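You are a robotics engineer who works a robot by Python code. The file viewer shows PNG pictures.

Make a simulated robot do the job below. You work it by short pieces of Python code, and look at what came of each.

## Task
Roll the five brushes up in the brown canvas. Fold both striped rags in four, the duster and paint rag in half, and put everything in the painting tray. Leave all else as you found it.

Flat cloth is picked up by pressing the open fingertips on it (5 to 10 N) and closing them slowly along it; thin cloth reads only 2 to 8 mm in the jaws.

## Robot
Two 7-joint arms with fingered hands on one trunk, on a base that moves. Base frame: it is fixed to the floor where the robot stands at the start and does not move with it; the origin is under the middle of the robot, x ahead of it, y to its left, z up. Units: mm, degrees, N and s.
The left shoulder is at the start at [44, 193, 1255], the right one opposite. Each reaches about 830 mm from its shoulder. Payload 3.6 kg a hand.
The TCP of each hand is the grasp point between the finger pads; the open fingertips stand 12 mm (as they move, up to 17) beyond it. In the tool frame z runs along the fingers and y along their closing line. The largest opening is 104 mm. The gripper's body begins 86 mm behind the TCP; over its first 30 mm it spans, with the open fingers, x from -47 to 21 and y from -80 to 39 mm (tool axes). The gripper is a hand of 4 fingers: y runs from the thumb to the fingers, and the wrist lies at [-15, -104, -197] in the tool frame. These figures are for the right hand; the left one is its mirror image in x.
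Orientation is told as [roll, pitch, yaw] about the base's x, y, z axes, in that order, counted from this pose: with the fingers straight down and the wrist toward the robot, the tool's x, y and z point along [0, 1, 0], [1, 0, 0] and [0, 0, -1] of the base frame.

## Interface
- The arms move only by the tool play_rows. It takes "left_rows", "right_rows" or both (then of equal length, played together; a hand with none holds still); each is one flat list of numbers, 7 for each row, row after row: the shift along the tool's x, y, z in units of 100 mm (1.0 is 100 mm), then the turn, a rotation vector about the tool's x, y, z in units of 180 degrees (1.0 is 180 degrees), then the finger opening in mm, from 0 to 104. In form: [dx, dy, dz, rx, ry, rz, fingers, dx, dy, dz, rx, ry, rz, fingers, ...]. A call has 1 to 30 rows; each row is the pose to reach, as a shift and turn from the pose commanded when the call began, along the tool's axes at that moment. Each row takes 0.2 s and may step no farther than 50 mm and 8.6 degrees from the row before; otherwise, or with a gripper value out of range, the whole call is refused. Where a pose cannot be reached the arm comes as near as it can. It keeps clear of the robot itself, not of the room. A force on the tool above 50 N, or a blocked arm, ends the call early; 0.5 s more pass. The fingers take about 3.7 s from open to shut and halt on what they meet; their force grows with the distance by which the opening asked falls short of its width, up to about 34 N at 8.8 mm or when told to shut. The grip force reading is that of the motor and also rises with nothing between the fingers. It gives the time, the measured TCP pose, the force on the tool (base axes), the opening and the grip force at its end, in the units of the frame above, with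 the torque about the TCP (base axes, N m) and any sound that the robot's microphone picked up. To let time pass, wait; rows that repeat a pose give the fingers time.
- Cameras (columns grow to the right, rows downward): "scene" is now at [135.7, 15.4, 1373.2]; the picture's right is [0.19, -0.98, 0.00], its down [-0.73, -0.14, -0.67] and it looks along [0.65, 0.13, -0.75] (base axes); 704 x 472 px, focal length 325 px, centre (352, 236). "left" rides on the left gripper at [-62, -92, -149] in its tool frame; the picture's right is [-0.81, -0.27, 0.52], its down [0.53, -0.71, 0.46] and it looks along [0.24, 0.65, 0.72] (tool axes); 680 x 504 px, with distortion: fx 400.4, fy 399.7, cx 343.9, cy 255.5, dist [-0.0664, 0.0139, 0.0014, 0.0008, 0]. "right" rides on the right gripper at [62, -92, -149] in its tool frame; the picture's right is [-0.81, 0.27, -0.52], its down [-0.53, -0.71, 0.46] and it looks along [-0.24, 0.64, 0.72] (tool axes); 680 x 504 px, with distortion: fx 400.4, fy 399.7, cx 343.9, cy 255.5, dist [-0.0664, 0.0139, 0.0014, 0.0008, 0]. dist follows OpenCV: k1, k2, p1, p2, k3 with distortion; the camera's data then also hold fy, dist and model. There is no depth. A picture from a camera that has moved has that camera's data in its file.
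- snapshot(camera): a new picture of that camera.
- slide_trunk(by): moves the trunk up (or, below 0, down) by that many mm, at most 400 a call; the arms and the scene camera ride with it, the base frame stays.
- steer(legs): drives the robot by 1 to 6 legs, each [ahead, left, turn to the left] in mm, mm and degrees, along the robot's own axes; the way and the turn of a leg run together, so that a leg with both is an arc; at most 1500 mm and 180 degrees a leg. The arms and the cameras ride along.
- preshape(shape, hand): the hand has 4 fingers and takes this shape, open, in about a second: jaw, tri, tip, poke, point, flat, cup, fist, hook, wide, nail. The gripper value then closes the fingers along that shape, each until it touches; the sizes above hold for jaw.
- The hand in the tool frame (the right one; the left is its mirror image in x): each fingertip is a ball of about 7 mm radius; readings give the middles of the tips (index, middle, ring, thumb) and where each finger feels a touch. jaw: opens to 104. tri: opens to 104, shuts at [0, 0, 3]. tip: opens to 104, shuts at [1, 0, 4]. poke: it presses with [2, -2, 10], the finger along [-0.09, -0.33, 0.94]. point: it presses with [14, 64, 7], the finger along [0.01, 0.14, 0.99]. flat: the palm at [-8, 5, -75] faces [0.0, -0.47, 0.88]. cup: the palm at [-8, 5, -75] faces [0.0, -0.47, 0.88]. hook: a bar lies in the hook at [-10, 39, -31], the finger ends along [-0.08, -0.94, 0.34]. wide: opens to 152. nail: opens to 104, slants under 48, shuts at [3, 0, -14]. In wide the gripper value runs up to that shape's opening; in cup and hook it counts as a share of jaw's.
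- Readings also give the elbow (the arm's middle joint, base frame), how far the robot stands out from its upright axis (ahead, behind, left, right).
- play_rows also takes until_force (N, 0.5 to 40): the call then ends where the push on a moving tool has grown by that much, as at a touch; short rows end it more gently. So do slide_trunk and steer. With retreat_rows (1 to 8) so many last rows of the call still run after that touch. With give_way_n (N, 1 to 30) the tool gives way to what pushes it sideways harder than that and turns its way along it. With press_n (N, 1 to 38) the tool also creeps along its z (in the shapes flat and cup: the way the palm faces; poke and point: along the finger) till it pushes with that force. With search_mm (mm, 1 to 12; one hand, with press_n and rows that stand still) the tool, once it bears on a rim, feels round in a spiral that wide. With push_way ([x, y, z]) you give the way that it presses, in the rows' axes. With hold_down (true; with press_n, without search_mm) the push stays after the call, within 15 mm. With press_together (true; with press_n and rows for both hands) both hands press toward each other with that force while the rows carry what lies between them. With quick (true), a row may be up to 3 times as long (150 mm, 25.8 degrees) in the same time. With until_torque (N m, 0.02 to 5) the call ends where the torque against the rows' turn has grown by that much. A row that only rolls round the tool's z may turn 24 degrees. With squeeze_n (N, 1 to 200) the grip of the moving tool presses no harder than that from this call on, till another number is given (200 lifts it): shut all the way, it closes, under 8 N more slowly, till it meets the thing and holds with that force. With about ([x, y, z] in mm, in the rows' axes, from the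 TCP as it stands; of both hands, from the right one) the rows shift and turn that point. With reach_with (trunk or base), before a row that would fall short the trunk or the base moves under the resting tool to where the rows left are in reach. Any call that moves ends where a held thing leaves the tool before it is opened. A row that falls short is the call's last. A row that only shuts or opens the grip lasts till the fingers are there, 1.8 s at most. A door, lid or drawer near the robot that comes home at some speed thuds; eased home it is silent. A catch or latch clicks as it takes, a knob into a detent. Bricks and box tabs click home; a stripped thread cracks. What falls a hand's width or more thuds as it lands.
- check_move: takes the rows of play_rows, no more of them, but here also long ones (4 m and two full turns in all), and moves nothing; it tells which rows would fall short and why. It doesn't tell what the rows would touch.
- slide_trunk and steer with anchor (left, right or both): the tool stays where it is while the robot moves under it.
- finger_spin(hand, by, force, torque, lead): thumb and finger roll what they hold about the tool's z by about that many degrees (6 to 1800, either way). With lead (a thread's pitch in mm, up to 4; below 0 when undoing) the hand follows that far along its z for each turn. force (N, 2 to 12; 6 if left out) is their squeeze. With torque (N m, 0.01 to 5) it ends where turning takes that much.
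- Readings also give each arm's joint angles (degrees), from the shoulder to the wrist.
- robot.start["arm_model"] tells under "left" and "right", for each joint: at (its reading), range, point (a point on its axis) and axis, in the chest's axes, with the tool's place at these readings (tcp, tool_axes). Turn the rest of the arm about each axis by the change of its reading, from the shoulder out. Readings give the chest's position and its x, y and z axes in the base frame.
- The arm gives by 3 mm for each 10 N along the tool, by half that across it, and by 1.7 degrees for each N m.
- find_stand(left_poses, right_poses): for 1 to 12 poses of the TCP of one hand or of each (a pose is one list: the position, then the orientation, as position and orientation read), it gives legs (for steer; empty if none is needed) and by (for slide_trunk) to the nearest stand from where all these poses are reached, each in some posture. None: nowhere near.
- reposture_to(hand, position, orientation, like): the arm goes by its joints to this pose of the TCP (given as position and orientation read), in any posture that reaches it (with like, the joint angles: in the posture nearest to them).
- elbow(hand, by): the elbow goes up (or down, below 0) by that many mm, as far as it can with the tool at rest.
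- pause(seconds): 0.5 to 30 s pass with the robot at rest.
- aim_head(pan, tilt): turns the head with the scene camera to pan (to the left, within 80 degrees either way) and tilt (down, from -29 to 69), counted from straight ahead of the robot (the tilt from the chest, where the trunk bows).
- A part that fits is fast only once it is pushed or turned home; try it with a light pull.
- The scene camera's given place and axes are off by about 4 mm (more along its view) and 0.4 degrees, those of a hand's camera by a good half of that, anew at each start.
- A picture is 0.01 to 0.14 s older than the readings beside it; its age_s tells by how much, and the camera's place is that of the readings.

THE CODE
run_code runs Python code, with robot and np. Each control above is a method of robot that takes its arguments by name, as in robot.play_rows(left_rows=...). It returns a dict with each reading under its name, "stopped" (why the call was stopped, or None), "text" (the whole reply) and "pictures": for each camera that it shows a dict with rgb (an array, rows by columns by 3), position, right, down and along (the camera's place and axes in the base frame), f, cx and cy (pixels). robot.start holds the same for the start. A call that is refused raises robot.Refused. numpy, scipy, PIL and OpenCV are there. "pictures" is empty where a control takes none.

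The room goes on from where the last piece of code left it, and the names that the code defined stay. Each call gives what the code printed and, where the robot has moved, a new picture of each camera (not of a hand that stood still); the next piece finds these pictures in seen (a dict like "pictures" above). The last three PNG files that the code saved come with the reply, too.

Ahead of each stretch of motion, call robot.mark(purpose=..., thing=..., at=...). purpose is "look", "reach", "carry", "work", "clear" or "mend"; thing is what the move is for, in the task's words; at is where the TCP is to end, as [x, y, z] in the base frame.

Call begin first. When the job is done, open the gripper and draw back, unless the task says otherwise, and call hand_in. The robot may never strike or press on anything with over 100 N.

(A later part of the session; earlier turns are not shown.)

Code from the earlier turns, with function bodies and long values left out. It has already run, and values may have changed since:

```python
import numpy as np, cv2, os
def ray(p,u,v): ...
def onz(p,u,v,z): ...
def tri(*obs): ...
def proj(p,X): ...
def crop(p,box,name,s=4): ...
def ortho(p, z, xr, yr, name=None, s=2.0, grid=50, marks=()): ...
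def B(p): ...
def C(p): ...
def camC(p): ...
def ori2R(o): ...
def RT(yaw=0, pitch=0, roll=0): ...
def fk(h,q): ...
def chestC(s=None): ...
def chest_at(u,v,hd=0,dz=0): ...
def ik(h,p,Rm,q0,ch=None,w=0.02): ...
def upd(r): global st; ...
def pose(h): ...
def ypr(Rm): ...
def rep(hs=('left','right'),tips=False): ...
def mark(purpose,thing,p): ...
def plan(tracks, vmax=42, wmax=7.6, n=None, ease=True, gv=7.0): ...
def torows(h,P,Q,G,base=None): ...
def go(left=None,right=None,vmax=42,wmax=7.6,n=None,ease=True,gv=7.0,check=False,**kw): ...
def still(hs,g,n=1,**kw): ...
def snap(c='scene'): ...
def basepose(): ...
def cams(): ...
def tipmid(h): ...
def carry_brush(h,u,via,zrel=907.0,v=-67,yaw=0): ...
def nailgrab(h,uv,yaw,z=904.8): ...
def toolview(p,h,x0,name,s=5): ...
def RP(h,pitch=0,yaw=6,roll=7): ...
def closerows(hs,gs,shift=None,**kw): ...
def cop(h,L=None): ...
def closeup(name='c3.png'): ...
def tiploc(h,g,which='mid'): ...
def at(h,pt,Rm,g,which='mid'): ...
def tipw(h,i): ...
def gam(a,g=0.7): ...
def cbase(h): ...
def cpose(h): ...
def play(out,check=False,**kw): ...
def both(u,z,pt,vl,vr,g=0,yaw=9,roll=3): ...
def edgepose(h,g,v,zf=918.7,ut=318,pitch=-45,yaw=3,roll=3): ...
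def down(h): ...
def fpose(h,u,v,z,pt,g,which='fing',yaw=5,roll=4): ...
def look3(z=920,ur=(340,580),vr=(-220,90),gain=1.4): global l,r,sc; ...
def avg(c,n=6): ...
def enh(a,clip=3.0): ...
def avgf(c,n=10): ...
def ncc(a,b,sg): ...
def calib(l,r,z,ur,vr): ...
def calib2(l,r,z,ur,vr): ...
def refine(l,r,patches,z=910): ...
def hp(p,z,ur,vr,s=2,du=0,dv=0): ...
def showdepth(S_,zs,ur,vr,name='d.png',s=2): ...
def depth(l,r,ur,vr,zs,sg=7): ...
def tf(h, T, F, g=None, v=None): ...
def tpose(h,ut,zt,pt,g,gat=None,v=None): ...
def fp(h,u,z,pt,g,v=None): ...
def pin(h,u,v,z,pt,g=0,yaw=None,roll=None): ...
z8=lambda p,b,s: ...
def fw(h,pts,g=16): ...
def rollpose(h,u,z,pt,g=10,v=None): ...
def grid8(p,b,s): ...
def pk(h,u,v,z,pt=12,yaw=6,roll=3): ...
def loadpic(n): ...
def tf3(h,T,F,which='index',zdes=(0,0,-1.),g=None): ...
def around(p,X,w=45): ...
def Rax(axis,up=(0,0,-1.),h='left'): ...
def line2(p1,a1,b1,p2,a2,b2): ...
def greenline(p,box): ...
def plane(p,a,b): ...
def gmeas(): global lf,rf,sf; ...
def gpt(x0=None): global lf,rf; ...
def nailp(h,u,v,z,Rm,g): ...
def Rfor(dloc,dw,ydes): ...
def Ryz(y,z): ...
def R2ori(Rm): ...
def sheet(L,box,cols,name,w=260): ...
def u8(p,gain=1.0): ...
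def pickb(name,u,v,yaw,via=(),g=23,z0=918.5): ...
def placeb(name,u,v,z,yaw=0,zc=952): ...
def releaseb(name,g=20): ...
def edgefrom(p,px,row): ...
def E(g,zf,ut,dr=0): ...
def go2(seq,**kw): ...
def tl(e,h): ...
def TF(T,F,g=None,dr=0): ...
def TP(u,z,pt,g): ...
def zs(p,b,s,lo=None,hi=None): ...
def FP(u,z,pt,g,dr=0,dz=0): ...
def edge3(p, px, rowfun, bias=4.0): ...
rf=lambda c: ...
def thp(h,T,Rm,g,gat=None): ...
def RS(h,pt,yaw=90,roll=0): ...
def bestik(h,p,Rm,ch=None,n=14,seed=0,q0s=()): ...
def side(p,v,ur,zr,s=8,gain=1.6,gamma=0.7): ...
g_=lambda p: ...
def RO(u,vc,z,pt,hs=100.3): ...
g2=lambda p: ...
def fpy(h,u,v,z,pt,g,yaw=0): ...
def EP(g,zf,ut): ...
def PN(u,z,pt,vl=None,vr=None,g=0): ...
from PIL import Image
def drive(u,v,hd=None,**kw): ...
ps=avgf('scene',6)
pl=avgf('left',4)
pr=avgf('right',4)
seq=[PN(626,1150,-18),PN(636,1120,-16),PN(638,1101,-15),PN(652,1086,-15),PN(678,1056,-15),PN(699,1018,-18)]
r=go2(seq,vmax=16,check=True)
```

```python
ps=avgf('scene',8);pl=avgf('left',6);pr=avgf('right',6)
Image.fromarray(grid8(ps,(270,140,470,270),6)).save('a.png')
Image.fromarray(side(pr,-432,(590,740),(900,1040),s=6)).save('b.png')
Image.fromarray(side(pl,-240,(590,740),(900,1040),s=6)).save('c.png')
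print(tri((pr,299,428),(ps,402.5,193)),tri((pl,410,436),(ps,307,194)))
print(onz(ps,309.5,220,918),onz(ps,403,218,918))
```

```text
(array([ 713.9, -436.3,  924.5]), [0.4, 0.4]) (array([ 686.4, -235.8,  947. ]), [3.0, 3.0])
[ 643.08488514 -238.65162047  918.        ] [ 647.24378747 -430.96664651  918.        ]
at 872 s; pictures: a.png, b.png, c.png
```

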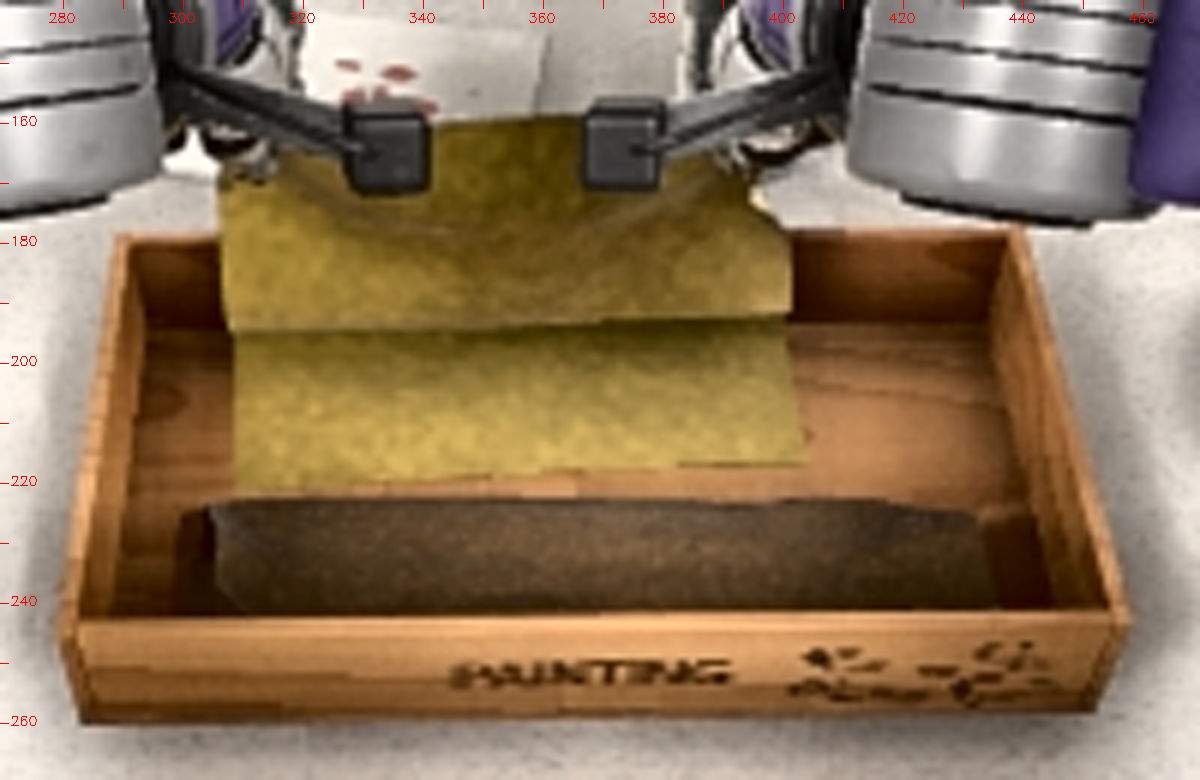

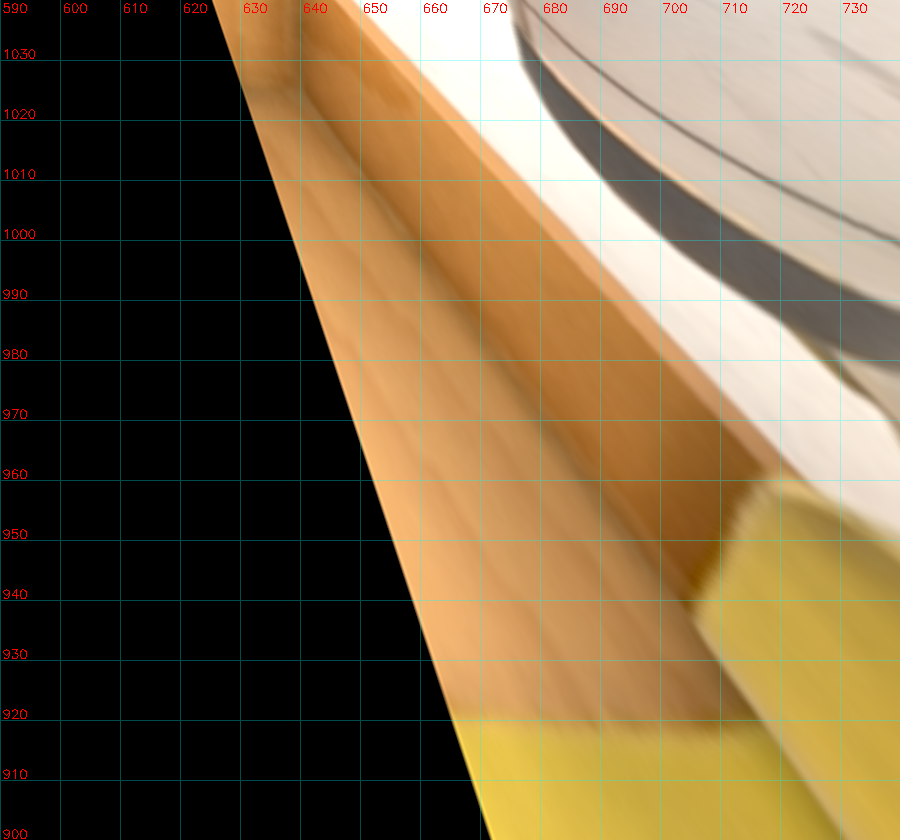

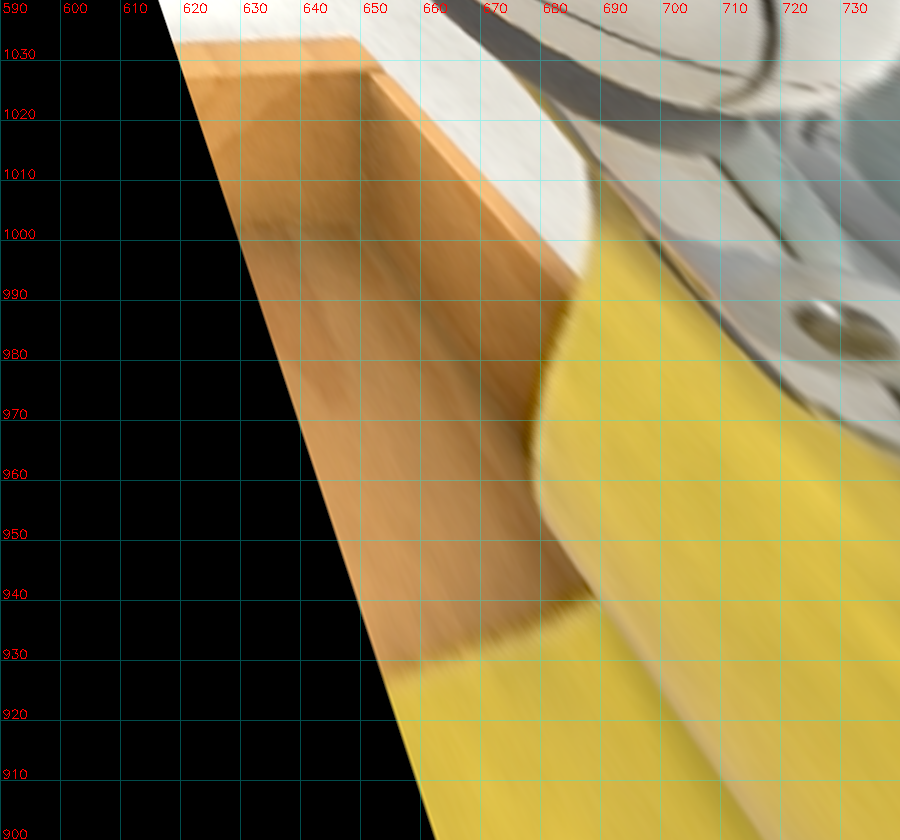

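```python
mark('mend','duster',[620,-328,1104])
seq=[PN(684,1052,-17),PN(655,1088,-15),PN(634,1104,-15),PN(620,1104,-15)]
go2(seq,vmax=15);rep()
ps=avgf('scene',8);pl=avgf('left',6);pr=avgf('right',6)
Image.fromarray(grid8(ps,(270,130,470,270),6)).save('a.png')
```

```text
t 874.1 stopped: None
  left [ 620.2 -251.5 1107.1] ypr [ -4.9 -15.   -0.8] w 0.0 gf 19.8 F [ 0.8 -2.4  1. ] q [90, 42, -89, 120, 32, -76, 80] elb [ 382.   56. 1276.]
  right [ 619.7 -405.2 1106.9] ypr [  5.3 -15.    0.4] w 2.8 gf 20.5 F [ 0.5  1.  -0.1] q [91, 43, -90, 120, 33, -74, 79] elb [ 373. -708. 1281.]
  extra {"left joints allow a turn about the tool's z of": [220.0, -100.0], "right joints allow a turn about the tool's z of": [110.0, -220.0]}
at 874 s; pictures: scene, right, left, a.png
```

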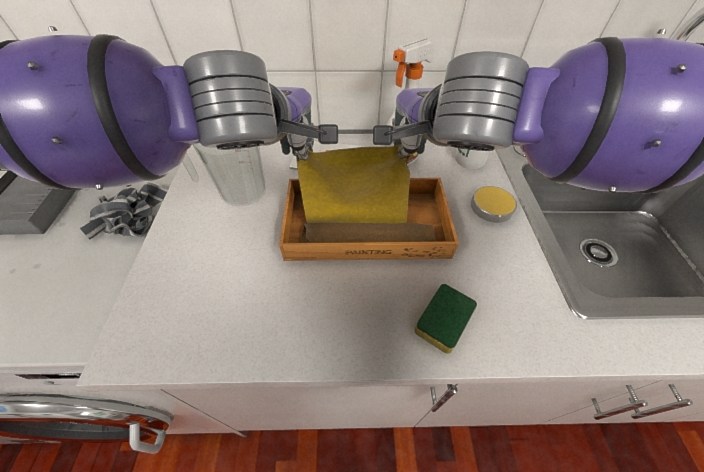

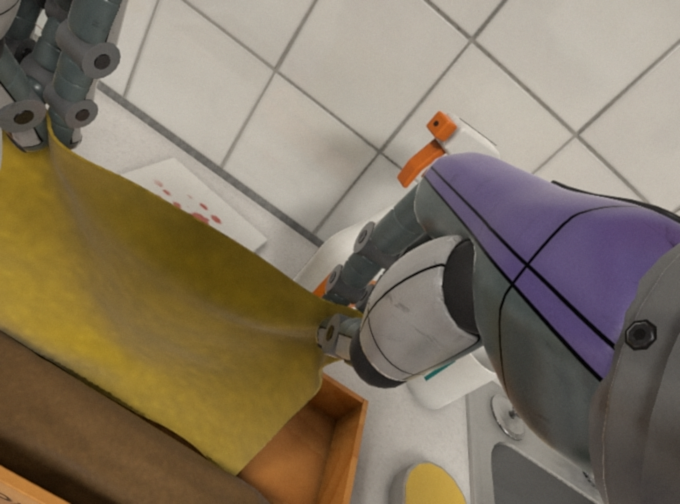

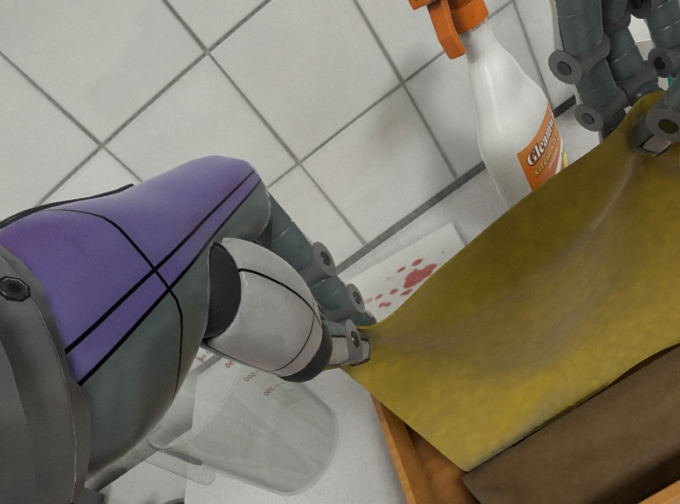

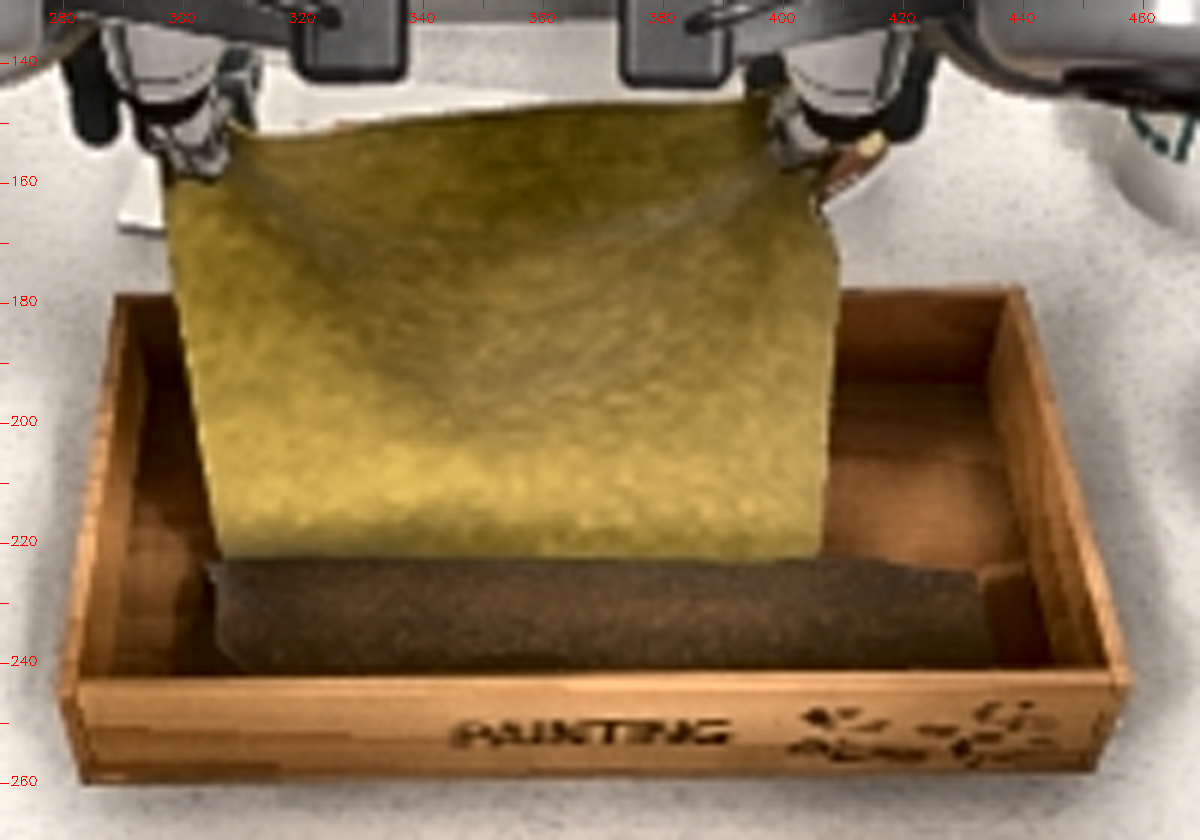

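```python
Image.fromarray(np.vstack([g_(z8(pr,(0,300,340,504),3)) if False else z8(pr,(0,300,340,504),3),z8(pl,(340,300,680,504),3)])).save('a.png')
Image.fromarray(np.hstack([side(pl,-237,(580,680),(900,1040),s=6),side(pr,-432,(580,680),(900,1040),s=6)])).save('b.png')
for v in(-232,-237,-242):
    o,d=ray(pl,467,470);print((o+d*(v-o[1])/d[1]).round(1))
for v in(-427,-432,-437):
    o,d=ray(pr,236,473);print((o+d*(v-o[1])/d[1]).round(1))
print(onz(pl,467,470,923),onz(pr,236,473,924))
```

```text
[ 630.3 -232.   907.9]
[ 619.8 -237.   931.4]
[ 609.2 -242.   954.9]
[ 614.9 -427.   951.8]
[ 624.  -432.   932.1]
[ 633.2 -437.   912.4]
[ 623.53525555 -235.21489812  923.        ] [ 627.80070059 -434.05780418  924.        ]
at 874 s; pictures: a.png, b.png
```

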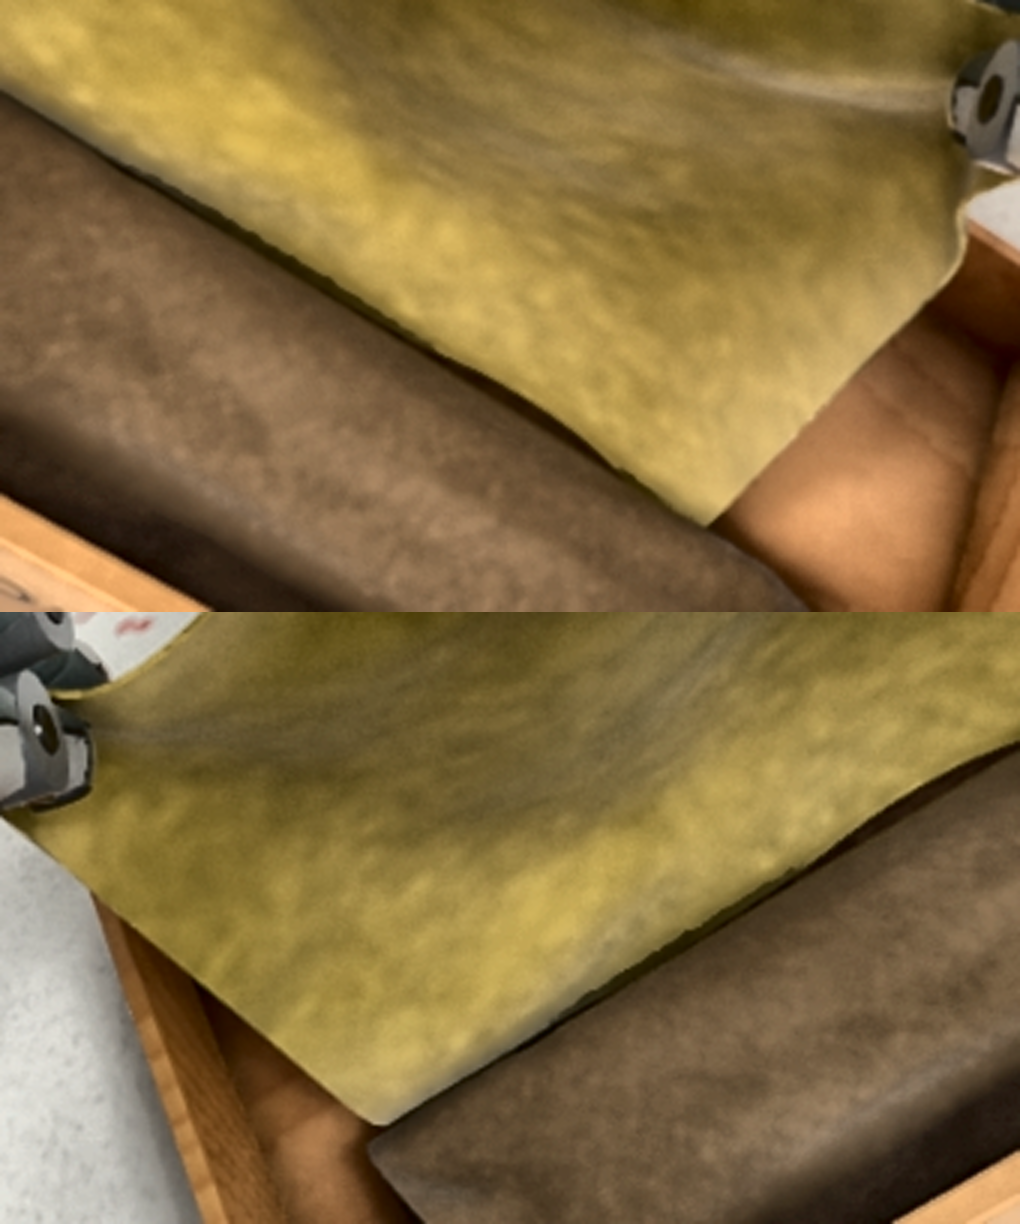

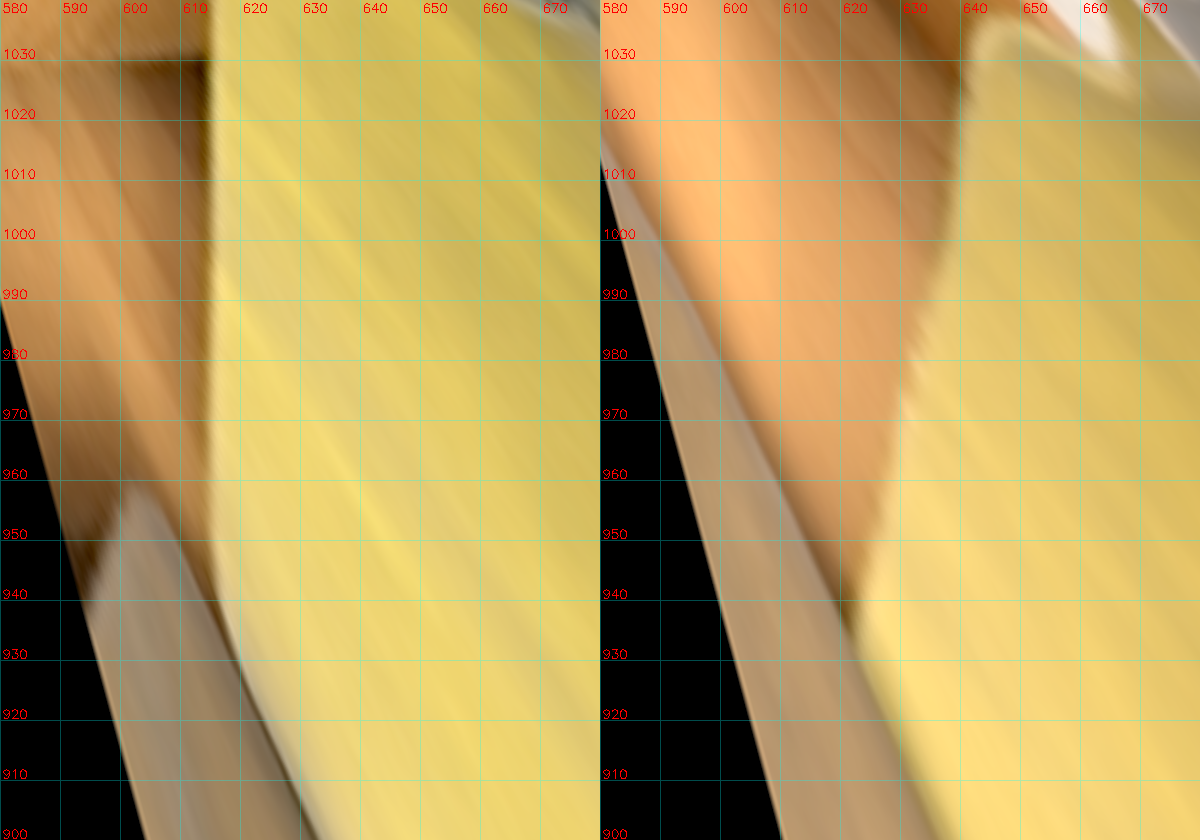

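```python
mark('work','duster',[688,-328,1020])
seq=[PN(612,1128,-15),PN(604,1134,-15),PN(606,1127,-15),PN(618,1113,-15),PN(638,1088,-15),PN(667,1051,-15),PN(688,1018,-18)]
go2(seq,vmax=12);rep()
ps=avgf('scene',8);pl=avgf('left',6);pr=avgf('right',6)
Image.fromarray(grid8(ps,(270,130,470,270),6)).save('a.png')
Image.fromarray(np.hstack([side(pl,-237,(600,730),(900,1040),s=5),side(pr,-432,(600,730),(900,1040),s=5)])).save('b.png')
```

```text
t 878.2 stopped: None
  left [ 686.3 -252.1 1020.6] ypr [ -5.4 -17.6  -0.4] w 0.0 gf 19.9 F [ 0.7 -1.2  1. ] q [82, 36, -92, 100, 20, -61, 81] elb [ 391.   27. 1232.]
  right [ 686.5 -404.6 1020.6] ypr [  5.1 -17.6   0.6] w 2.8 gf 20.0 F [0.2 0.  0.2] q [82, 37, -93, 100, 20, -59, 81] elb [ 385. -679. 1235.]
  extra {"left joints allow a turn about the tool's z of": [50.0, -150.0], "right joints allow a turn about the tool's z of": [150.0, -50.0]}
at 878 s; pictures: scene, right, left, a.png, b.png
```

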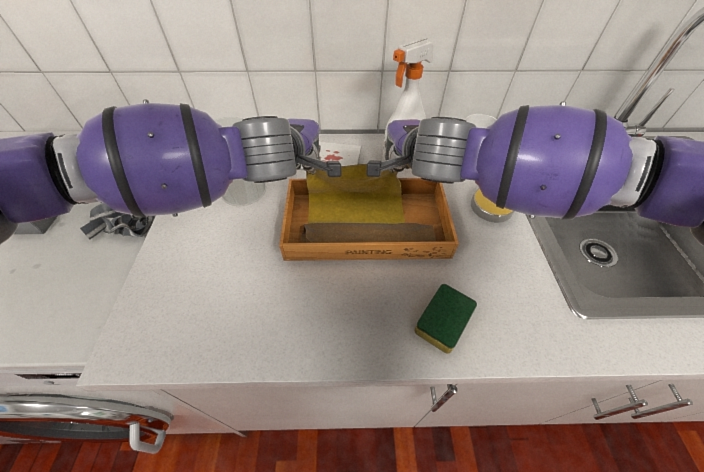

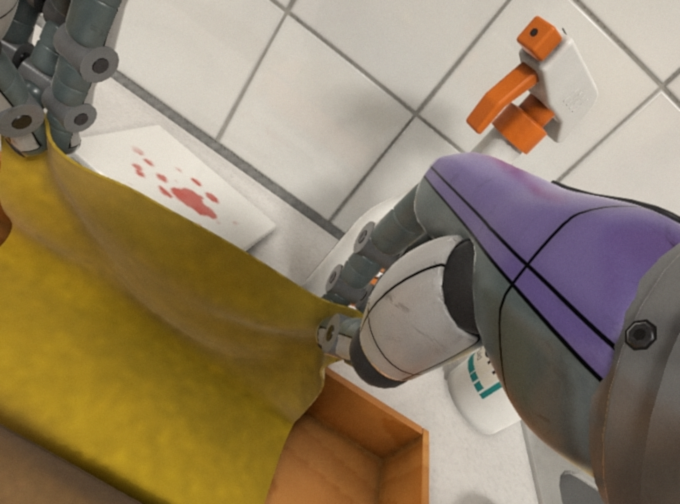

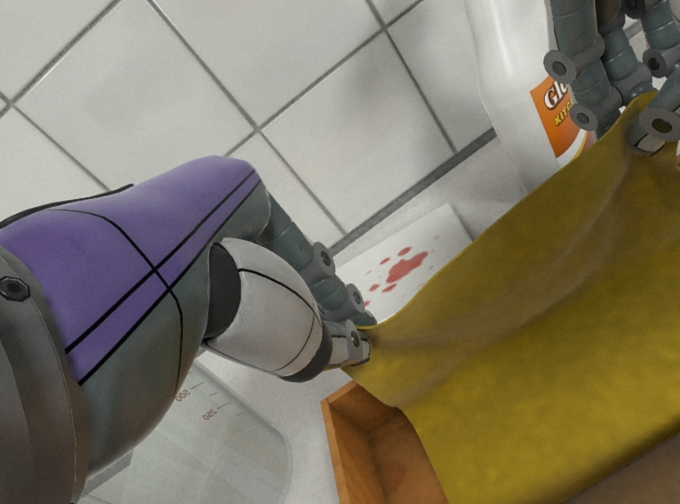

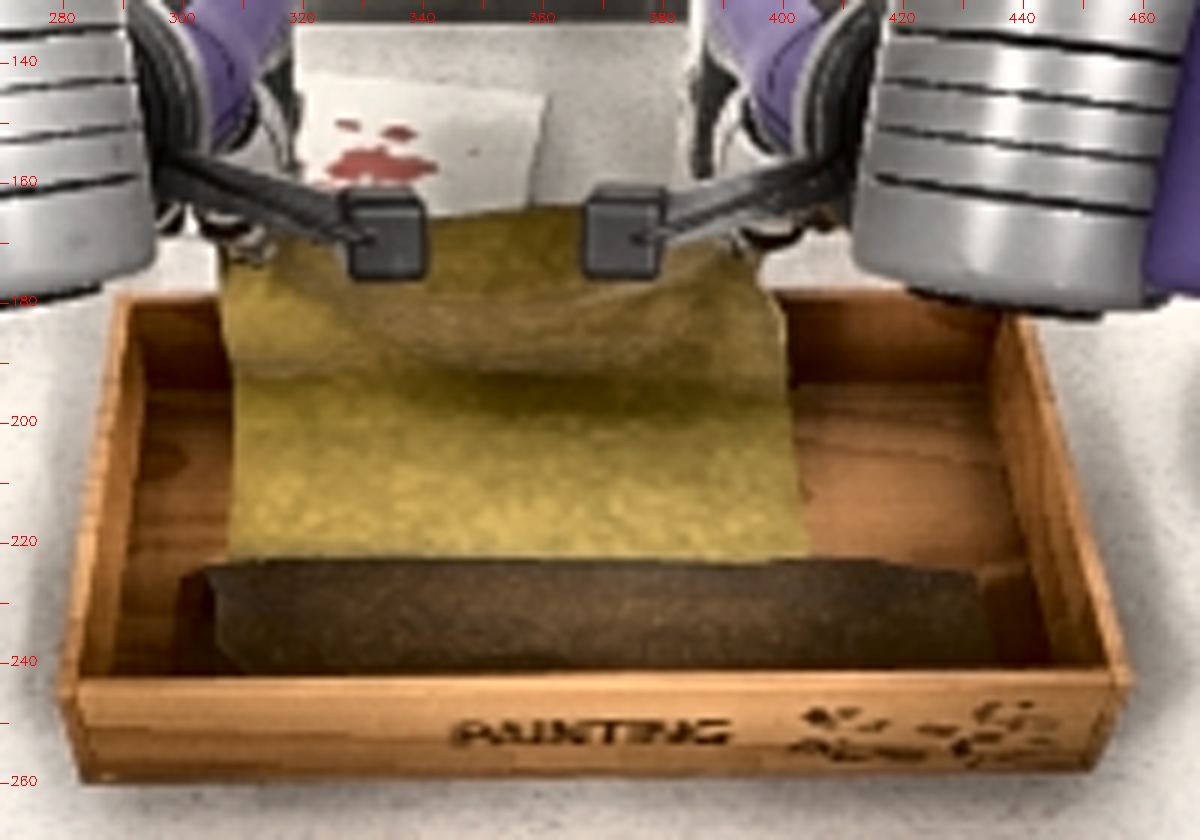

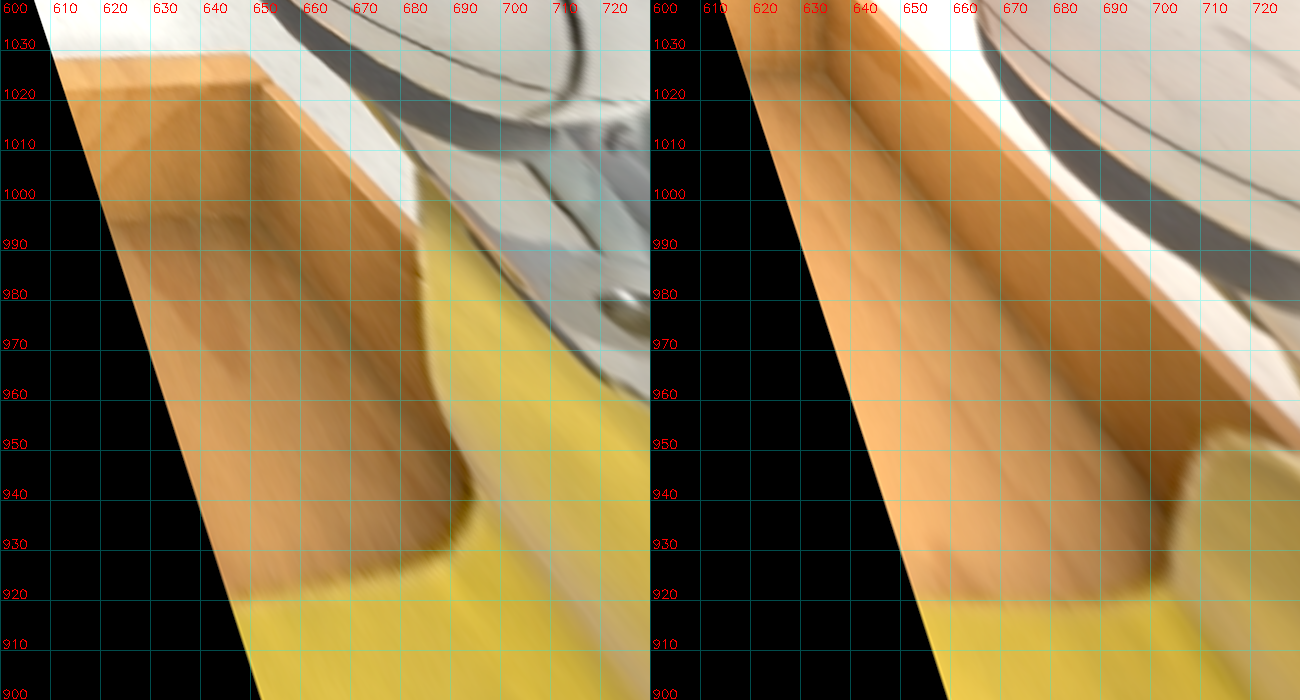

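```python
def intool(h,X):
    p,Rm=pose(h);return (Rm.T@(np.array(X)-p)).round(1)
X,e=tri((pr,329,333),(pl,660,124));print(X,e,intool('right',X))
X,e=tri((pl,355,338),(pr,24,120));print(X,e,intool('left',X))
Image.fromarray(np.hstack([grid8(pr,(0,0,130,260),4),grid8(pl,(550,0,680,260),4)])).save('a.png')
Image.fromarray(grid8(pr,(290,200,520,440),4)).save('b.png')
```

```text
[ 663.8 -394.1 1035.4] [0.4, 0.4] [ 12.7 -16.2 -20.5]
[ 665.1 -259.7 1034.3] [1.8, 1.8] [ -9.7 -15.3 -19.2]
at 878 s; pictures: a.png, b.png
```

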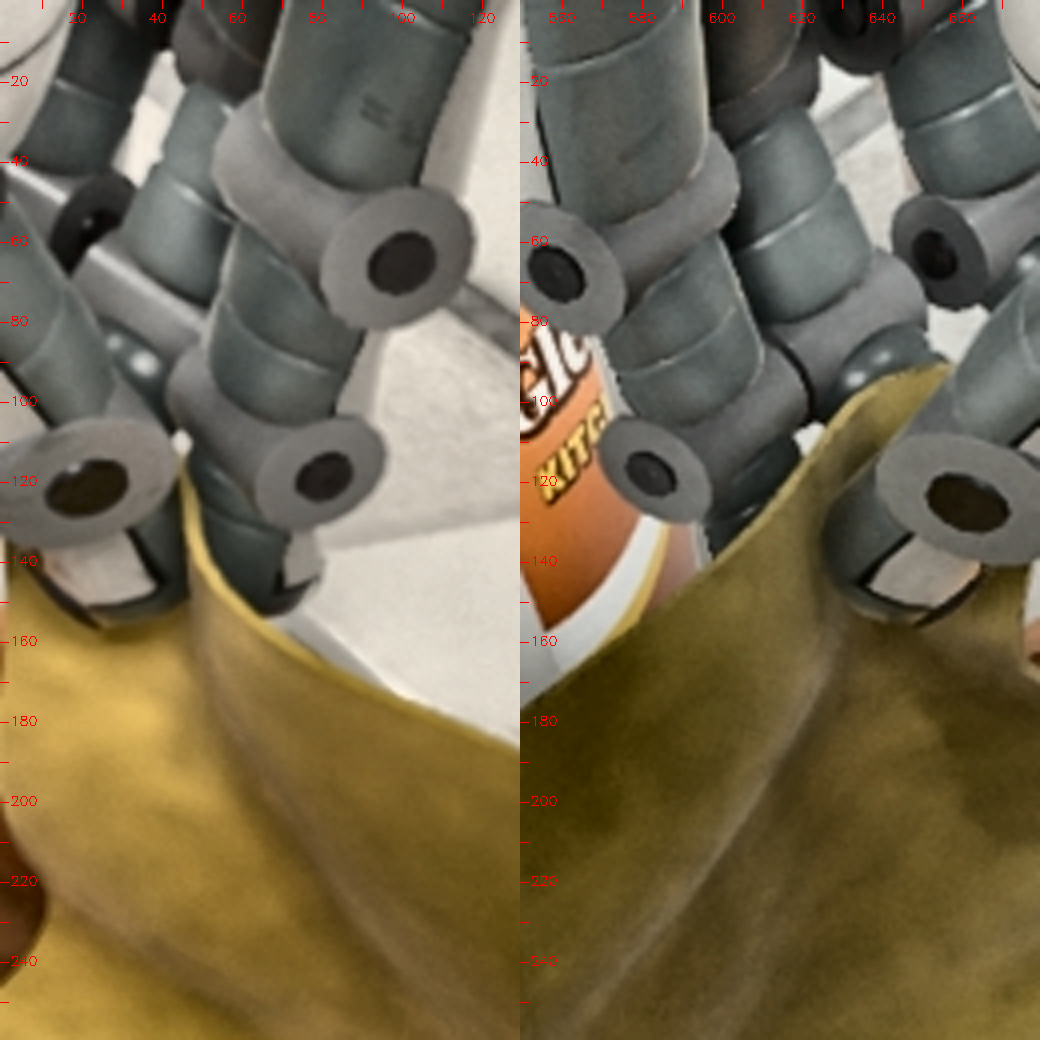

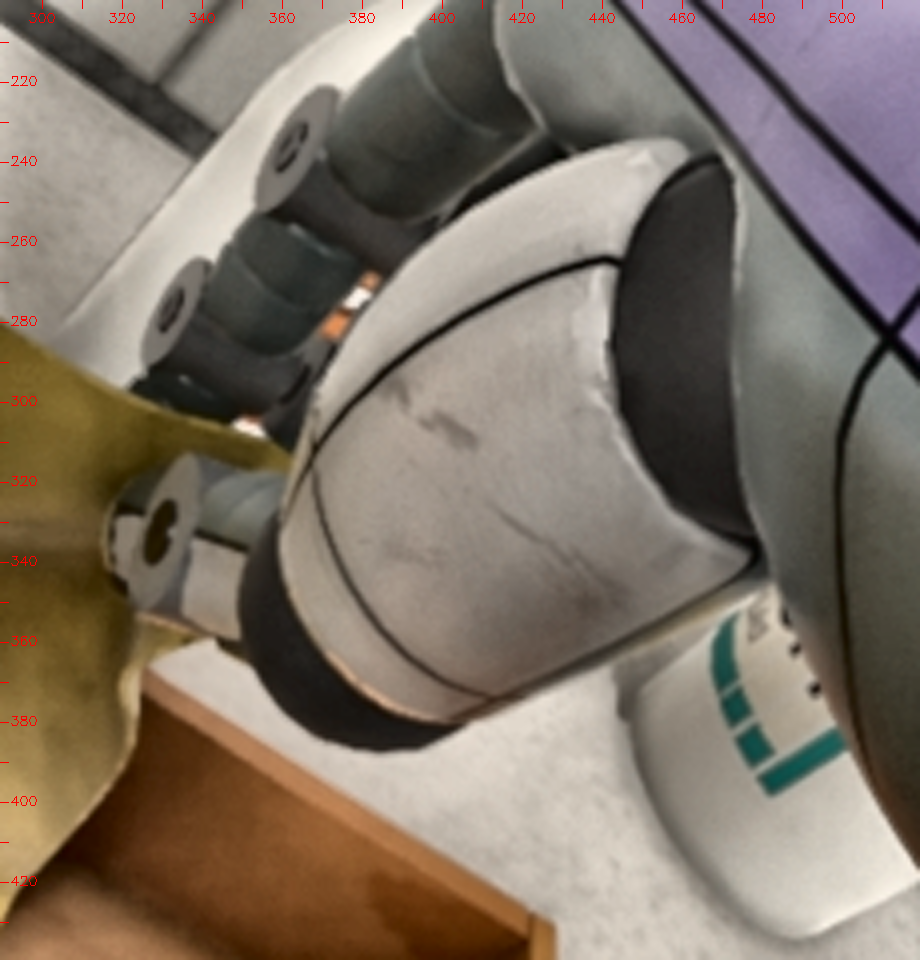

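```python
mark('work','duster',[629,-328,953])
seq=[PN(666,998,-24),PN(644,972,-32),PN(629,952,-38)]
r=go2(seq,vmax=14,check=True)
if 'every row' in r['text']:
    go2(seq,vmax=14);rep()
ps=avgf('scene',8);pl=avgf('left',6);pr=avgf('right',6)
Image.fromarray(grid8(ps,(270,130,470,270),6)).save('a.png')
Image.fromarray(np.hstack([side(pl,-432,(590,730),(900,1000),s=5),side(pr,-237,(590,730),(900,1000),s=5)])).save('b.png')
```

```text
8 rows; every row is in reach
left fingertips at the last pose, as now bent (base frame): [[680.0, -55.0, 953.0], [675.0, -37.0, 952.0], [668.0, -22.0, 955.0], [672.0, -49.0, 949.0]]
right fingertips at the last pose, as now bent (base frame): [[727.0, -186.0, 957.0], [731.0, -203.0, 956.0], [734.0, -220.0, 957.0], [720.0, -195.0, 954.0]]
t 880.4 stopped: None
  left [ 627.3 -252.4  954.9] ypr [ -6.  -38.    1.6] w 0.0 gf 20.1 F [ 1.4 -1.2  0.8] q [64, 37, -99, 107, -27, -70, 104] elb [ 349.   35. 1155.]
  right [ 626.9 -404.9  954.3] ypr [  6.2 -38.   -1.6] w 2.8 gf 19.8 F [0.5 0.5 0. ] q [63, 39, -98, 107, -28, -68, 103] elb [ 338. -690. 1155.]
  extra {"left joints allow a turn about the tool's z of": [330.0, -170.0], "right joints allow a turn about the tool's z of": [170.0, -320.0]}
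at 880 s; pictures: scene, right, left, a.png, b.png
```

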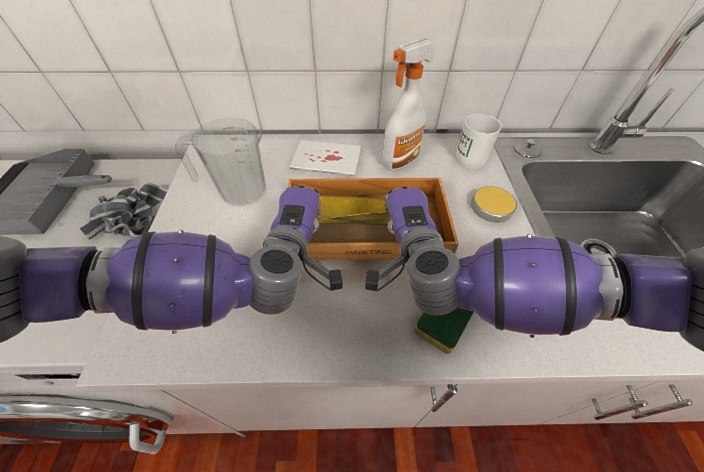

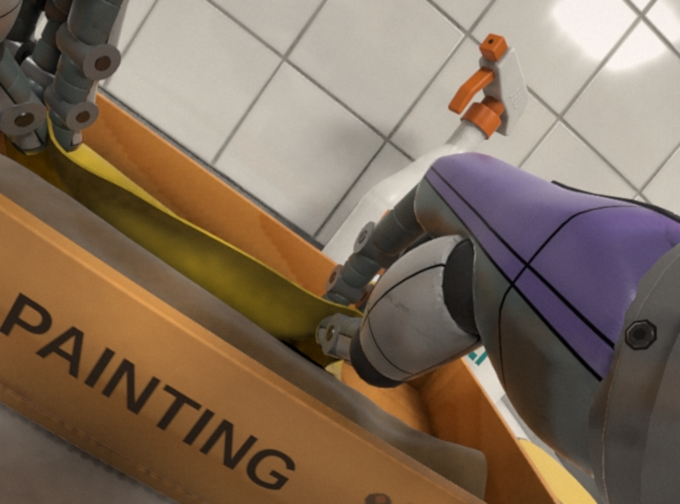

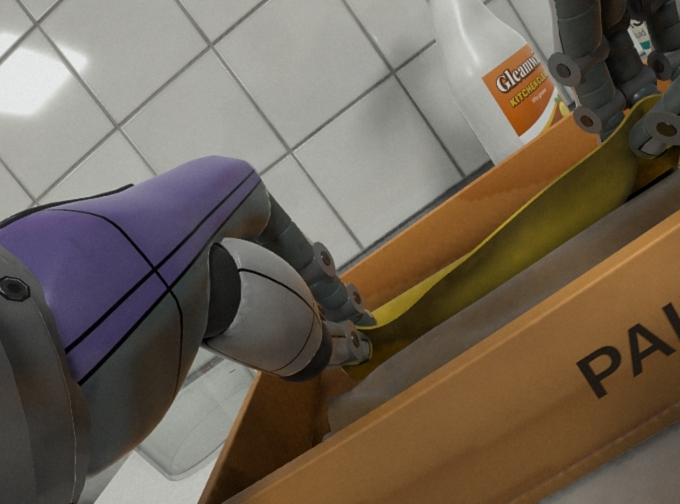

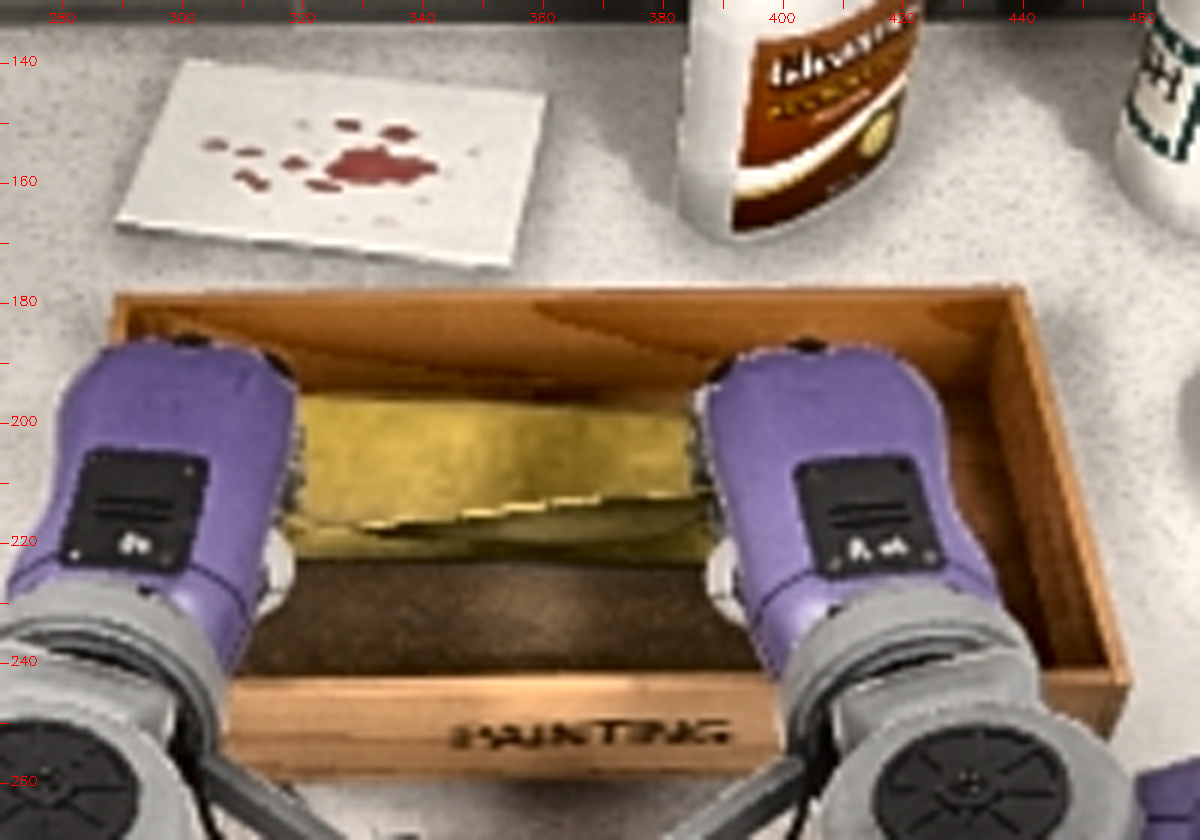

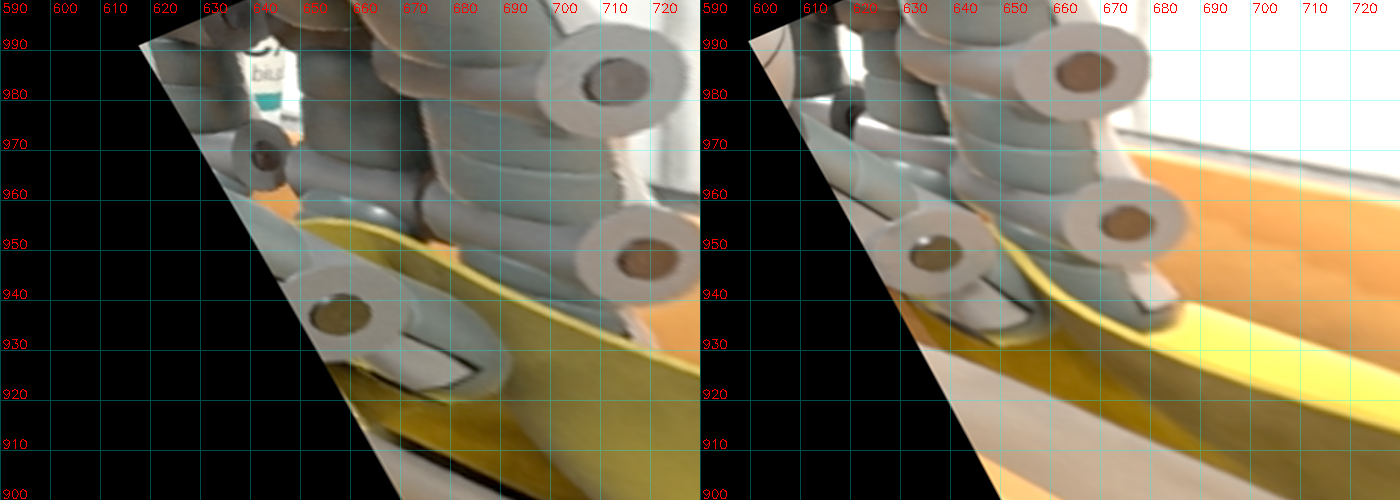

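```python
mark('clear','duster',[600,-328,1060])
go2([PN(628,955,-38,g=8),PN(627,957,-38,g=18)],n=4)
go2([PN(612,969,-38,g=22),PN(598,995,-32,g=28),PN(600,1060,-10,g=40)],vmax=16);rep()
ps=avgf('scene',8);pl=avgf('left',6);pr=avgf('right',6)
Image.fromarray(grid8(ps,(270,130,470,270),6)).save('a.png')
```

```text
t 883.9 stopped: None
  left [ 599.6 -251.6 1063. ] ypr [ -5.2 -10.1  -1.3] w 40.2 gf 0.1 F [ 0.6 -1.   0.9] q [83, 42, -87, 120, 32, -76, 79] elb [ 376.   55. 1248.]
  right [ 599.6 -405.8 1063.2] ypr [ 5.1 -9.8  1.2] w 39.9 gf 0.0 F [ 0.3  0.1 -0.1] q [85, 43, -88, 120, 33, -74, 78] elb [ 368. -709. 1254.]
  extra {"left joints allow a turn about the tool's z of": [220.0, -100.0], "right joints allow a turn about the tool's z of": [110.0, -220.0]}
at 884 s; pictures: scene, right, left, a.png
```

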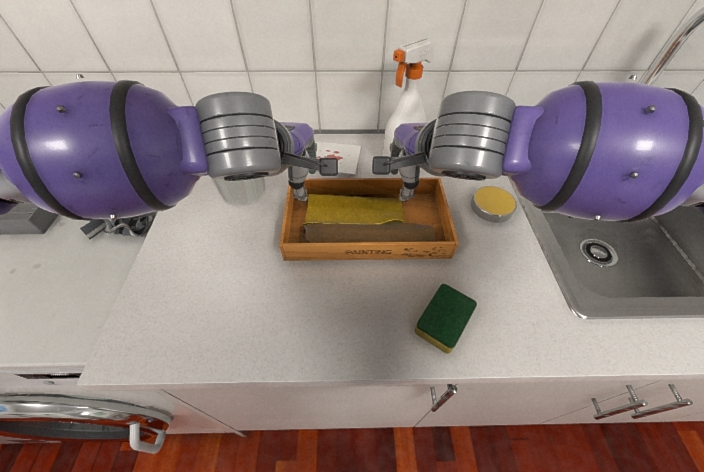

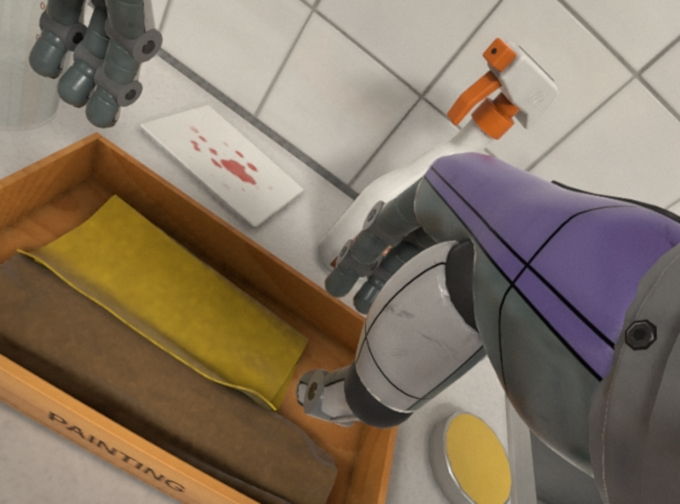

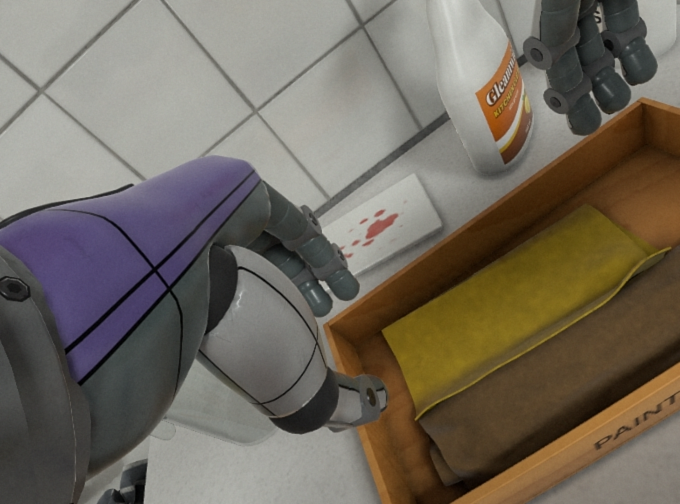

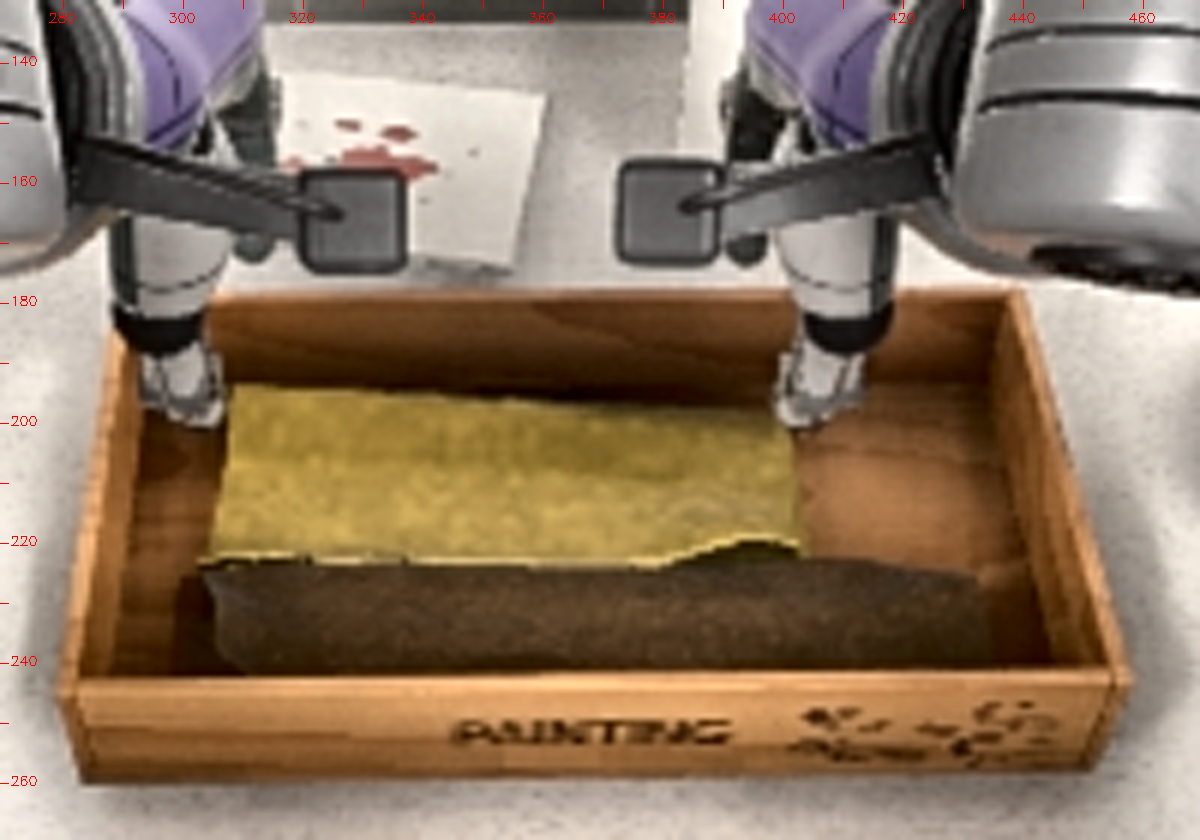

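```python
Image.fromarray(np.vstack([grid8(pr,(0,170,340,430),3),grid8(pl,(340,180,680,440),3)])).save('a.png')
print('fold L',tri((pr,115,195),(pl,383,331)));print('fold R',tri((pr,308,340),(pl,586,205)))
print('top L',tri((pr,17,250),(pl,417,420)));print('top R',tri((pr,276,409),(pl,670,249)))
Image.fromarray(np.hstack([grid8(pr,(240,320,330,430),6),grid8(pl,(580,190,670,300),6)])).save('b.png')
```

```text
fold L (array([ 693.4, -236.6,  940.3]), [2.6, 2.6])
fold R (array([ 702.3, -432.9,  916.2]), [1.6, 1.6])
top L (array([ 607.6, -234. ,  947.8]), [2.4, 2.4])
top R (array([ 610.9, -422.8,  950.7]), [1.8, 1.8])
at 884 s; pictures: a.png, b.png
```

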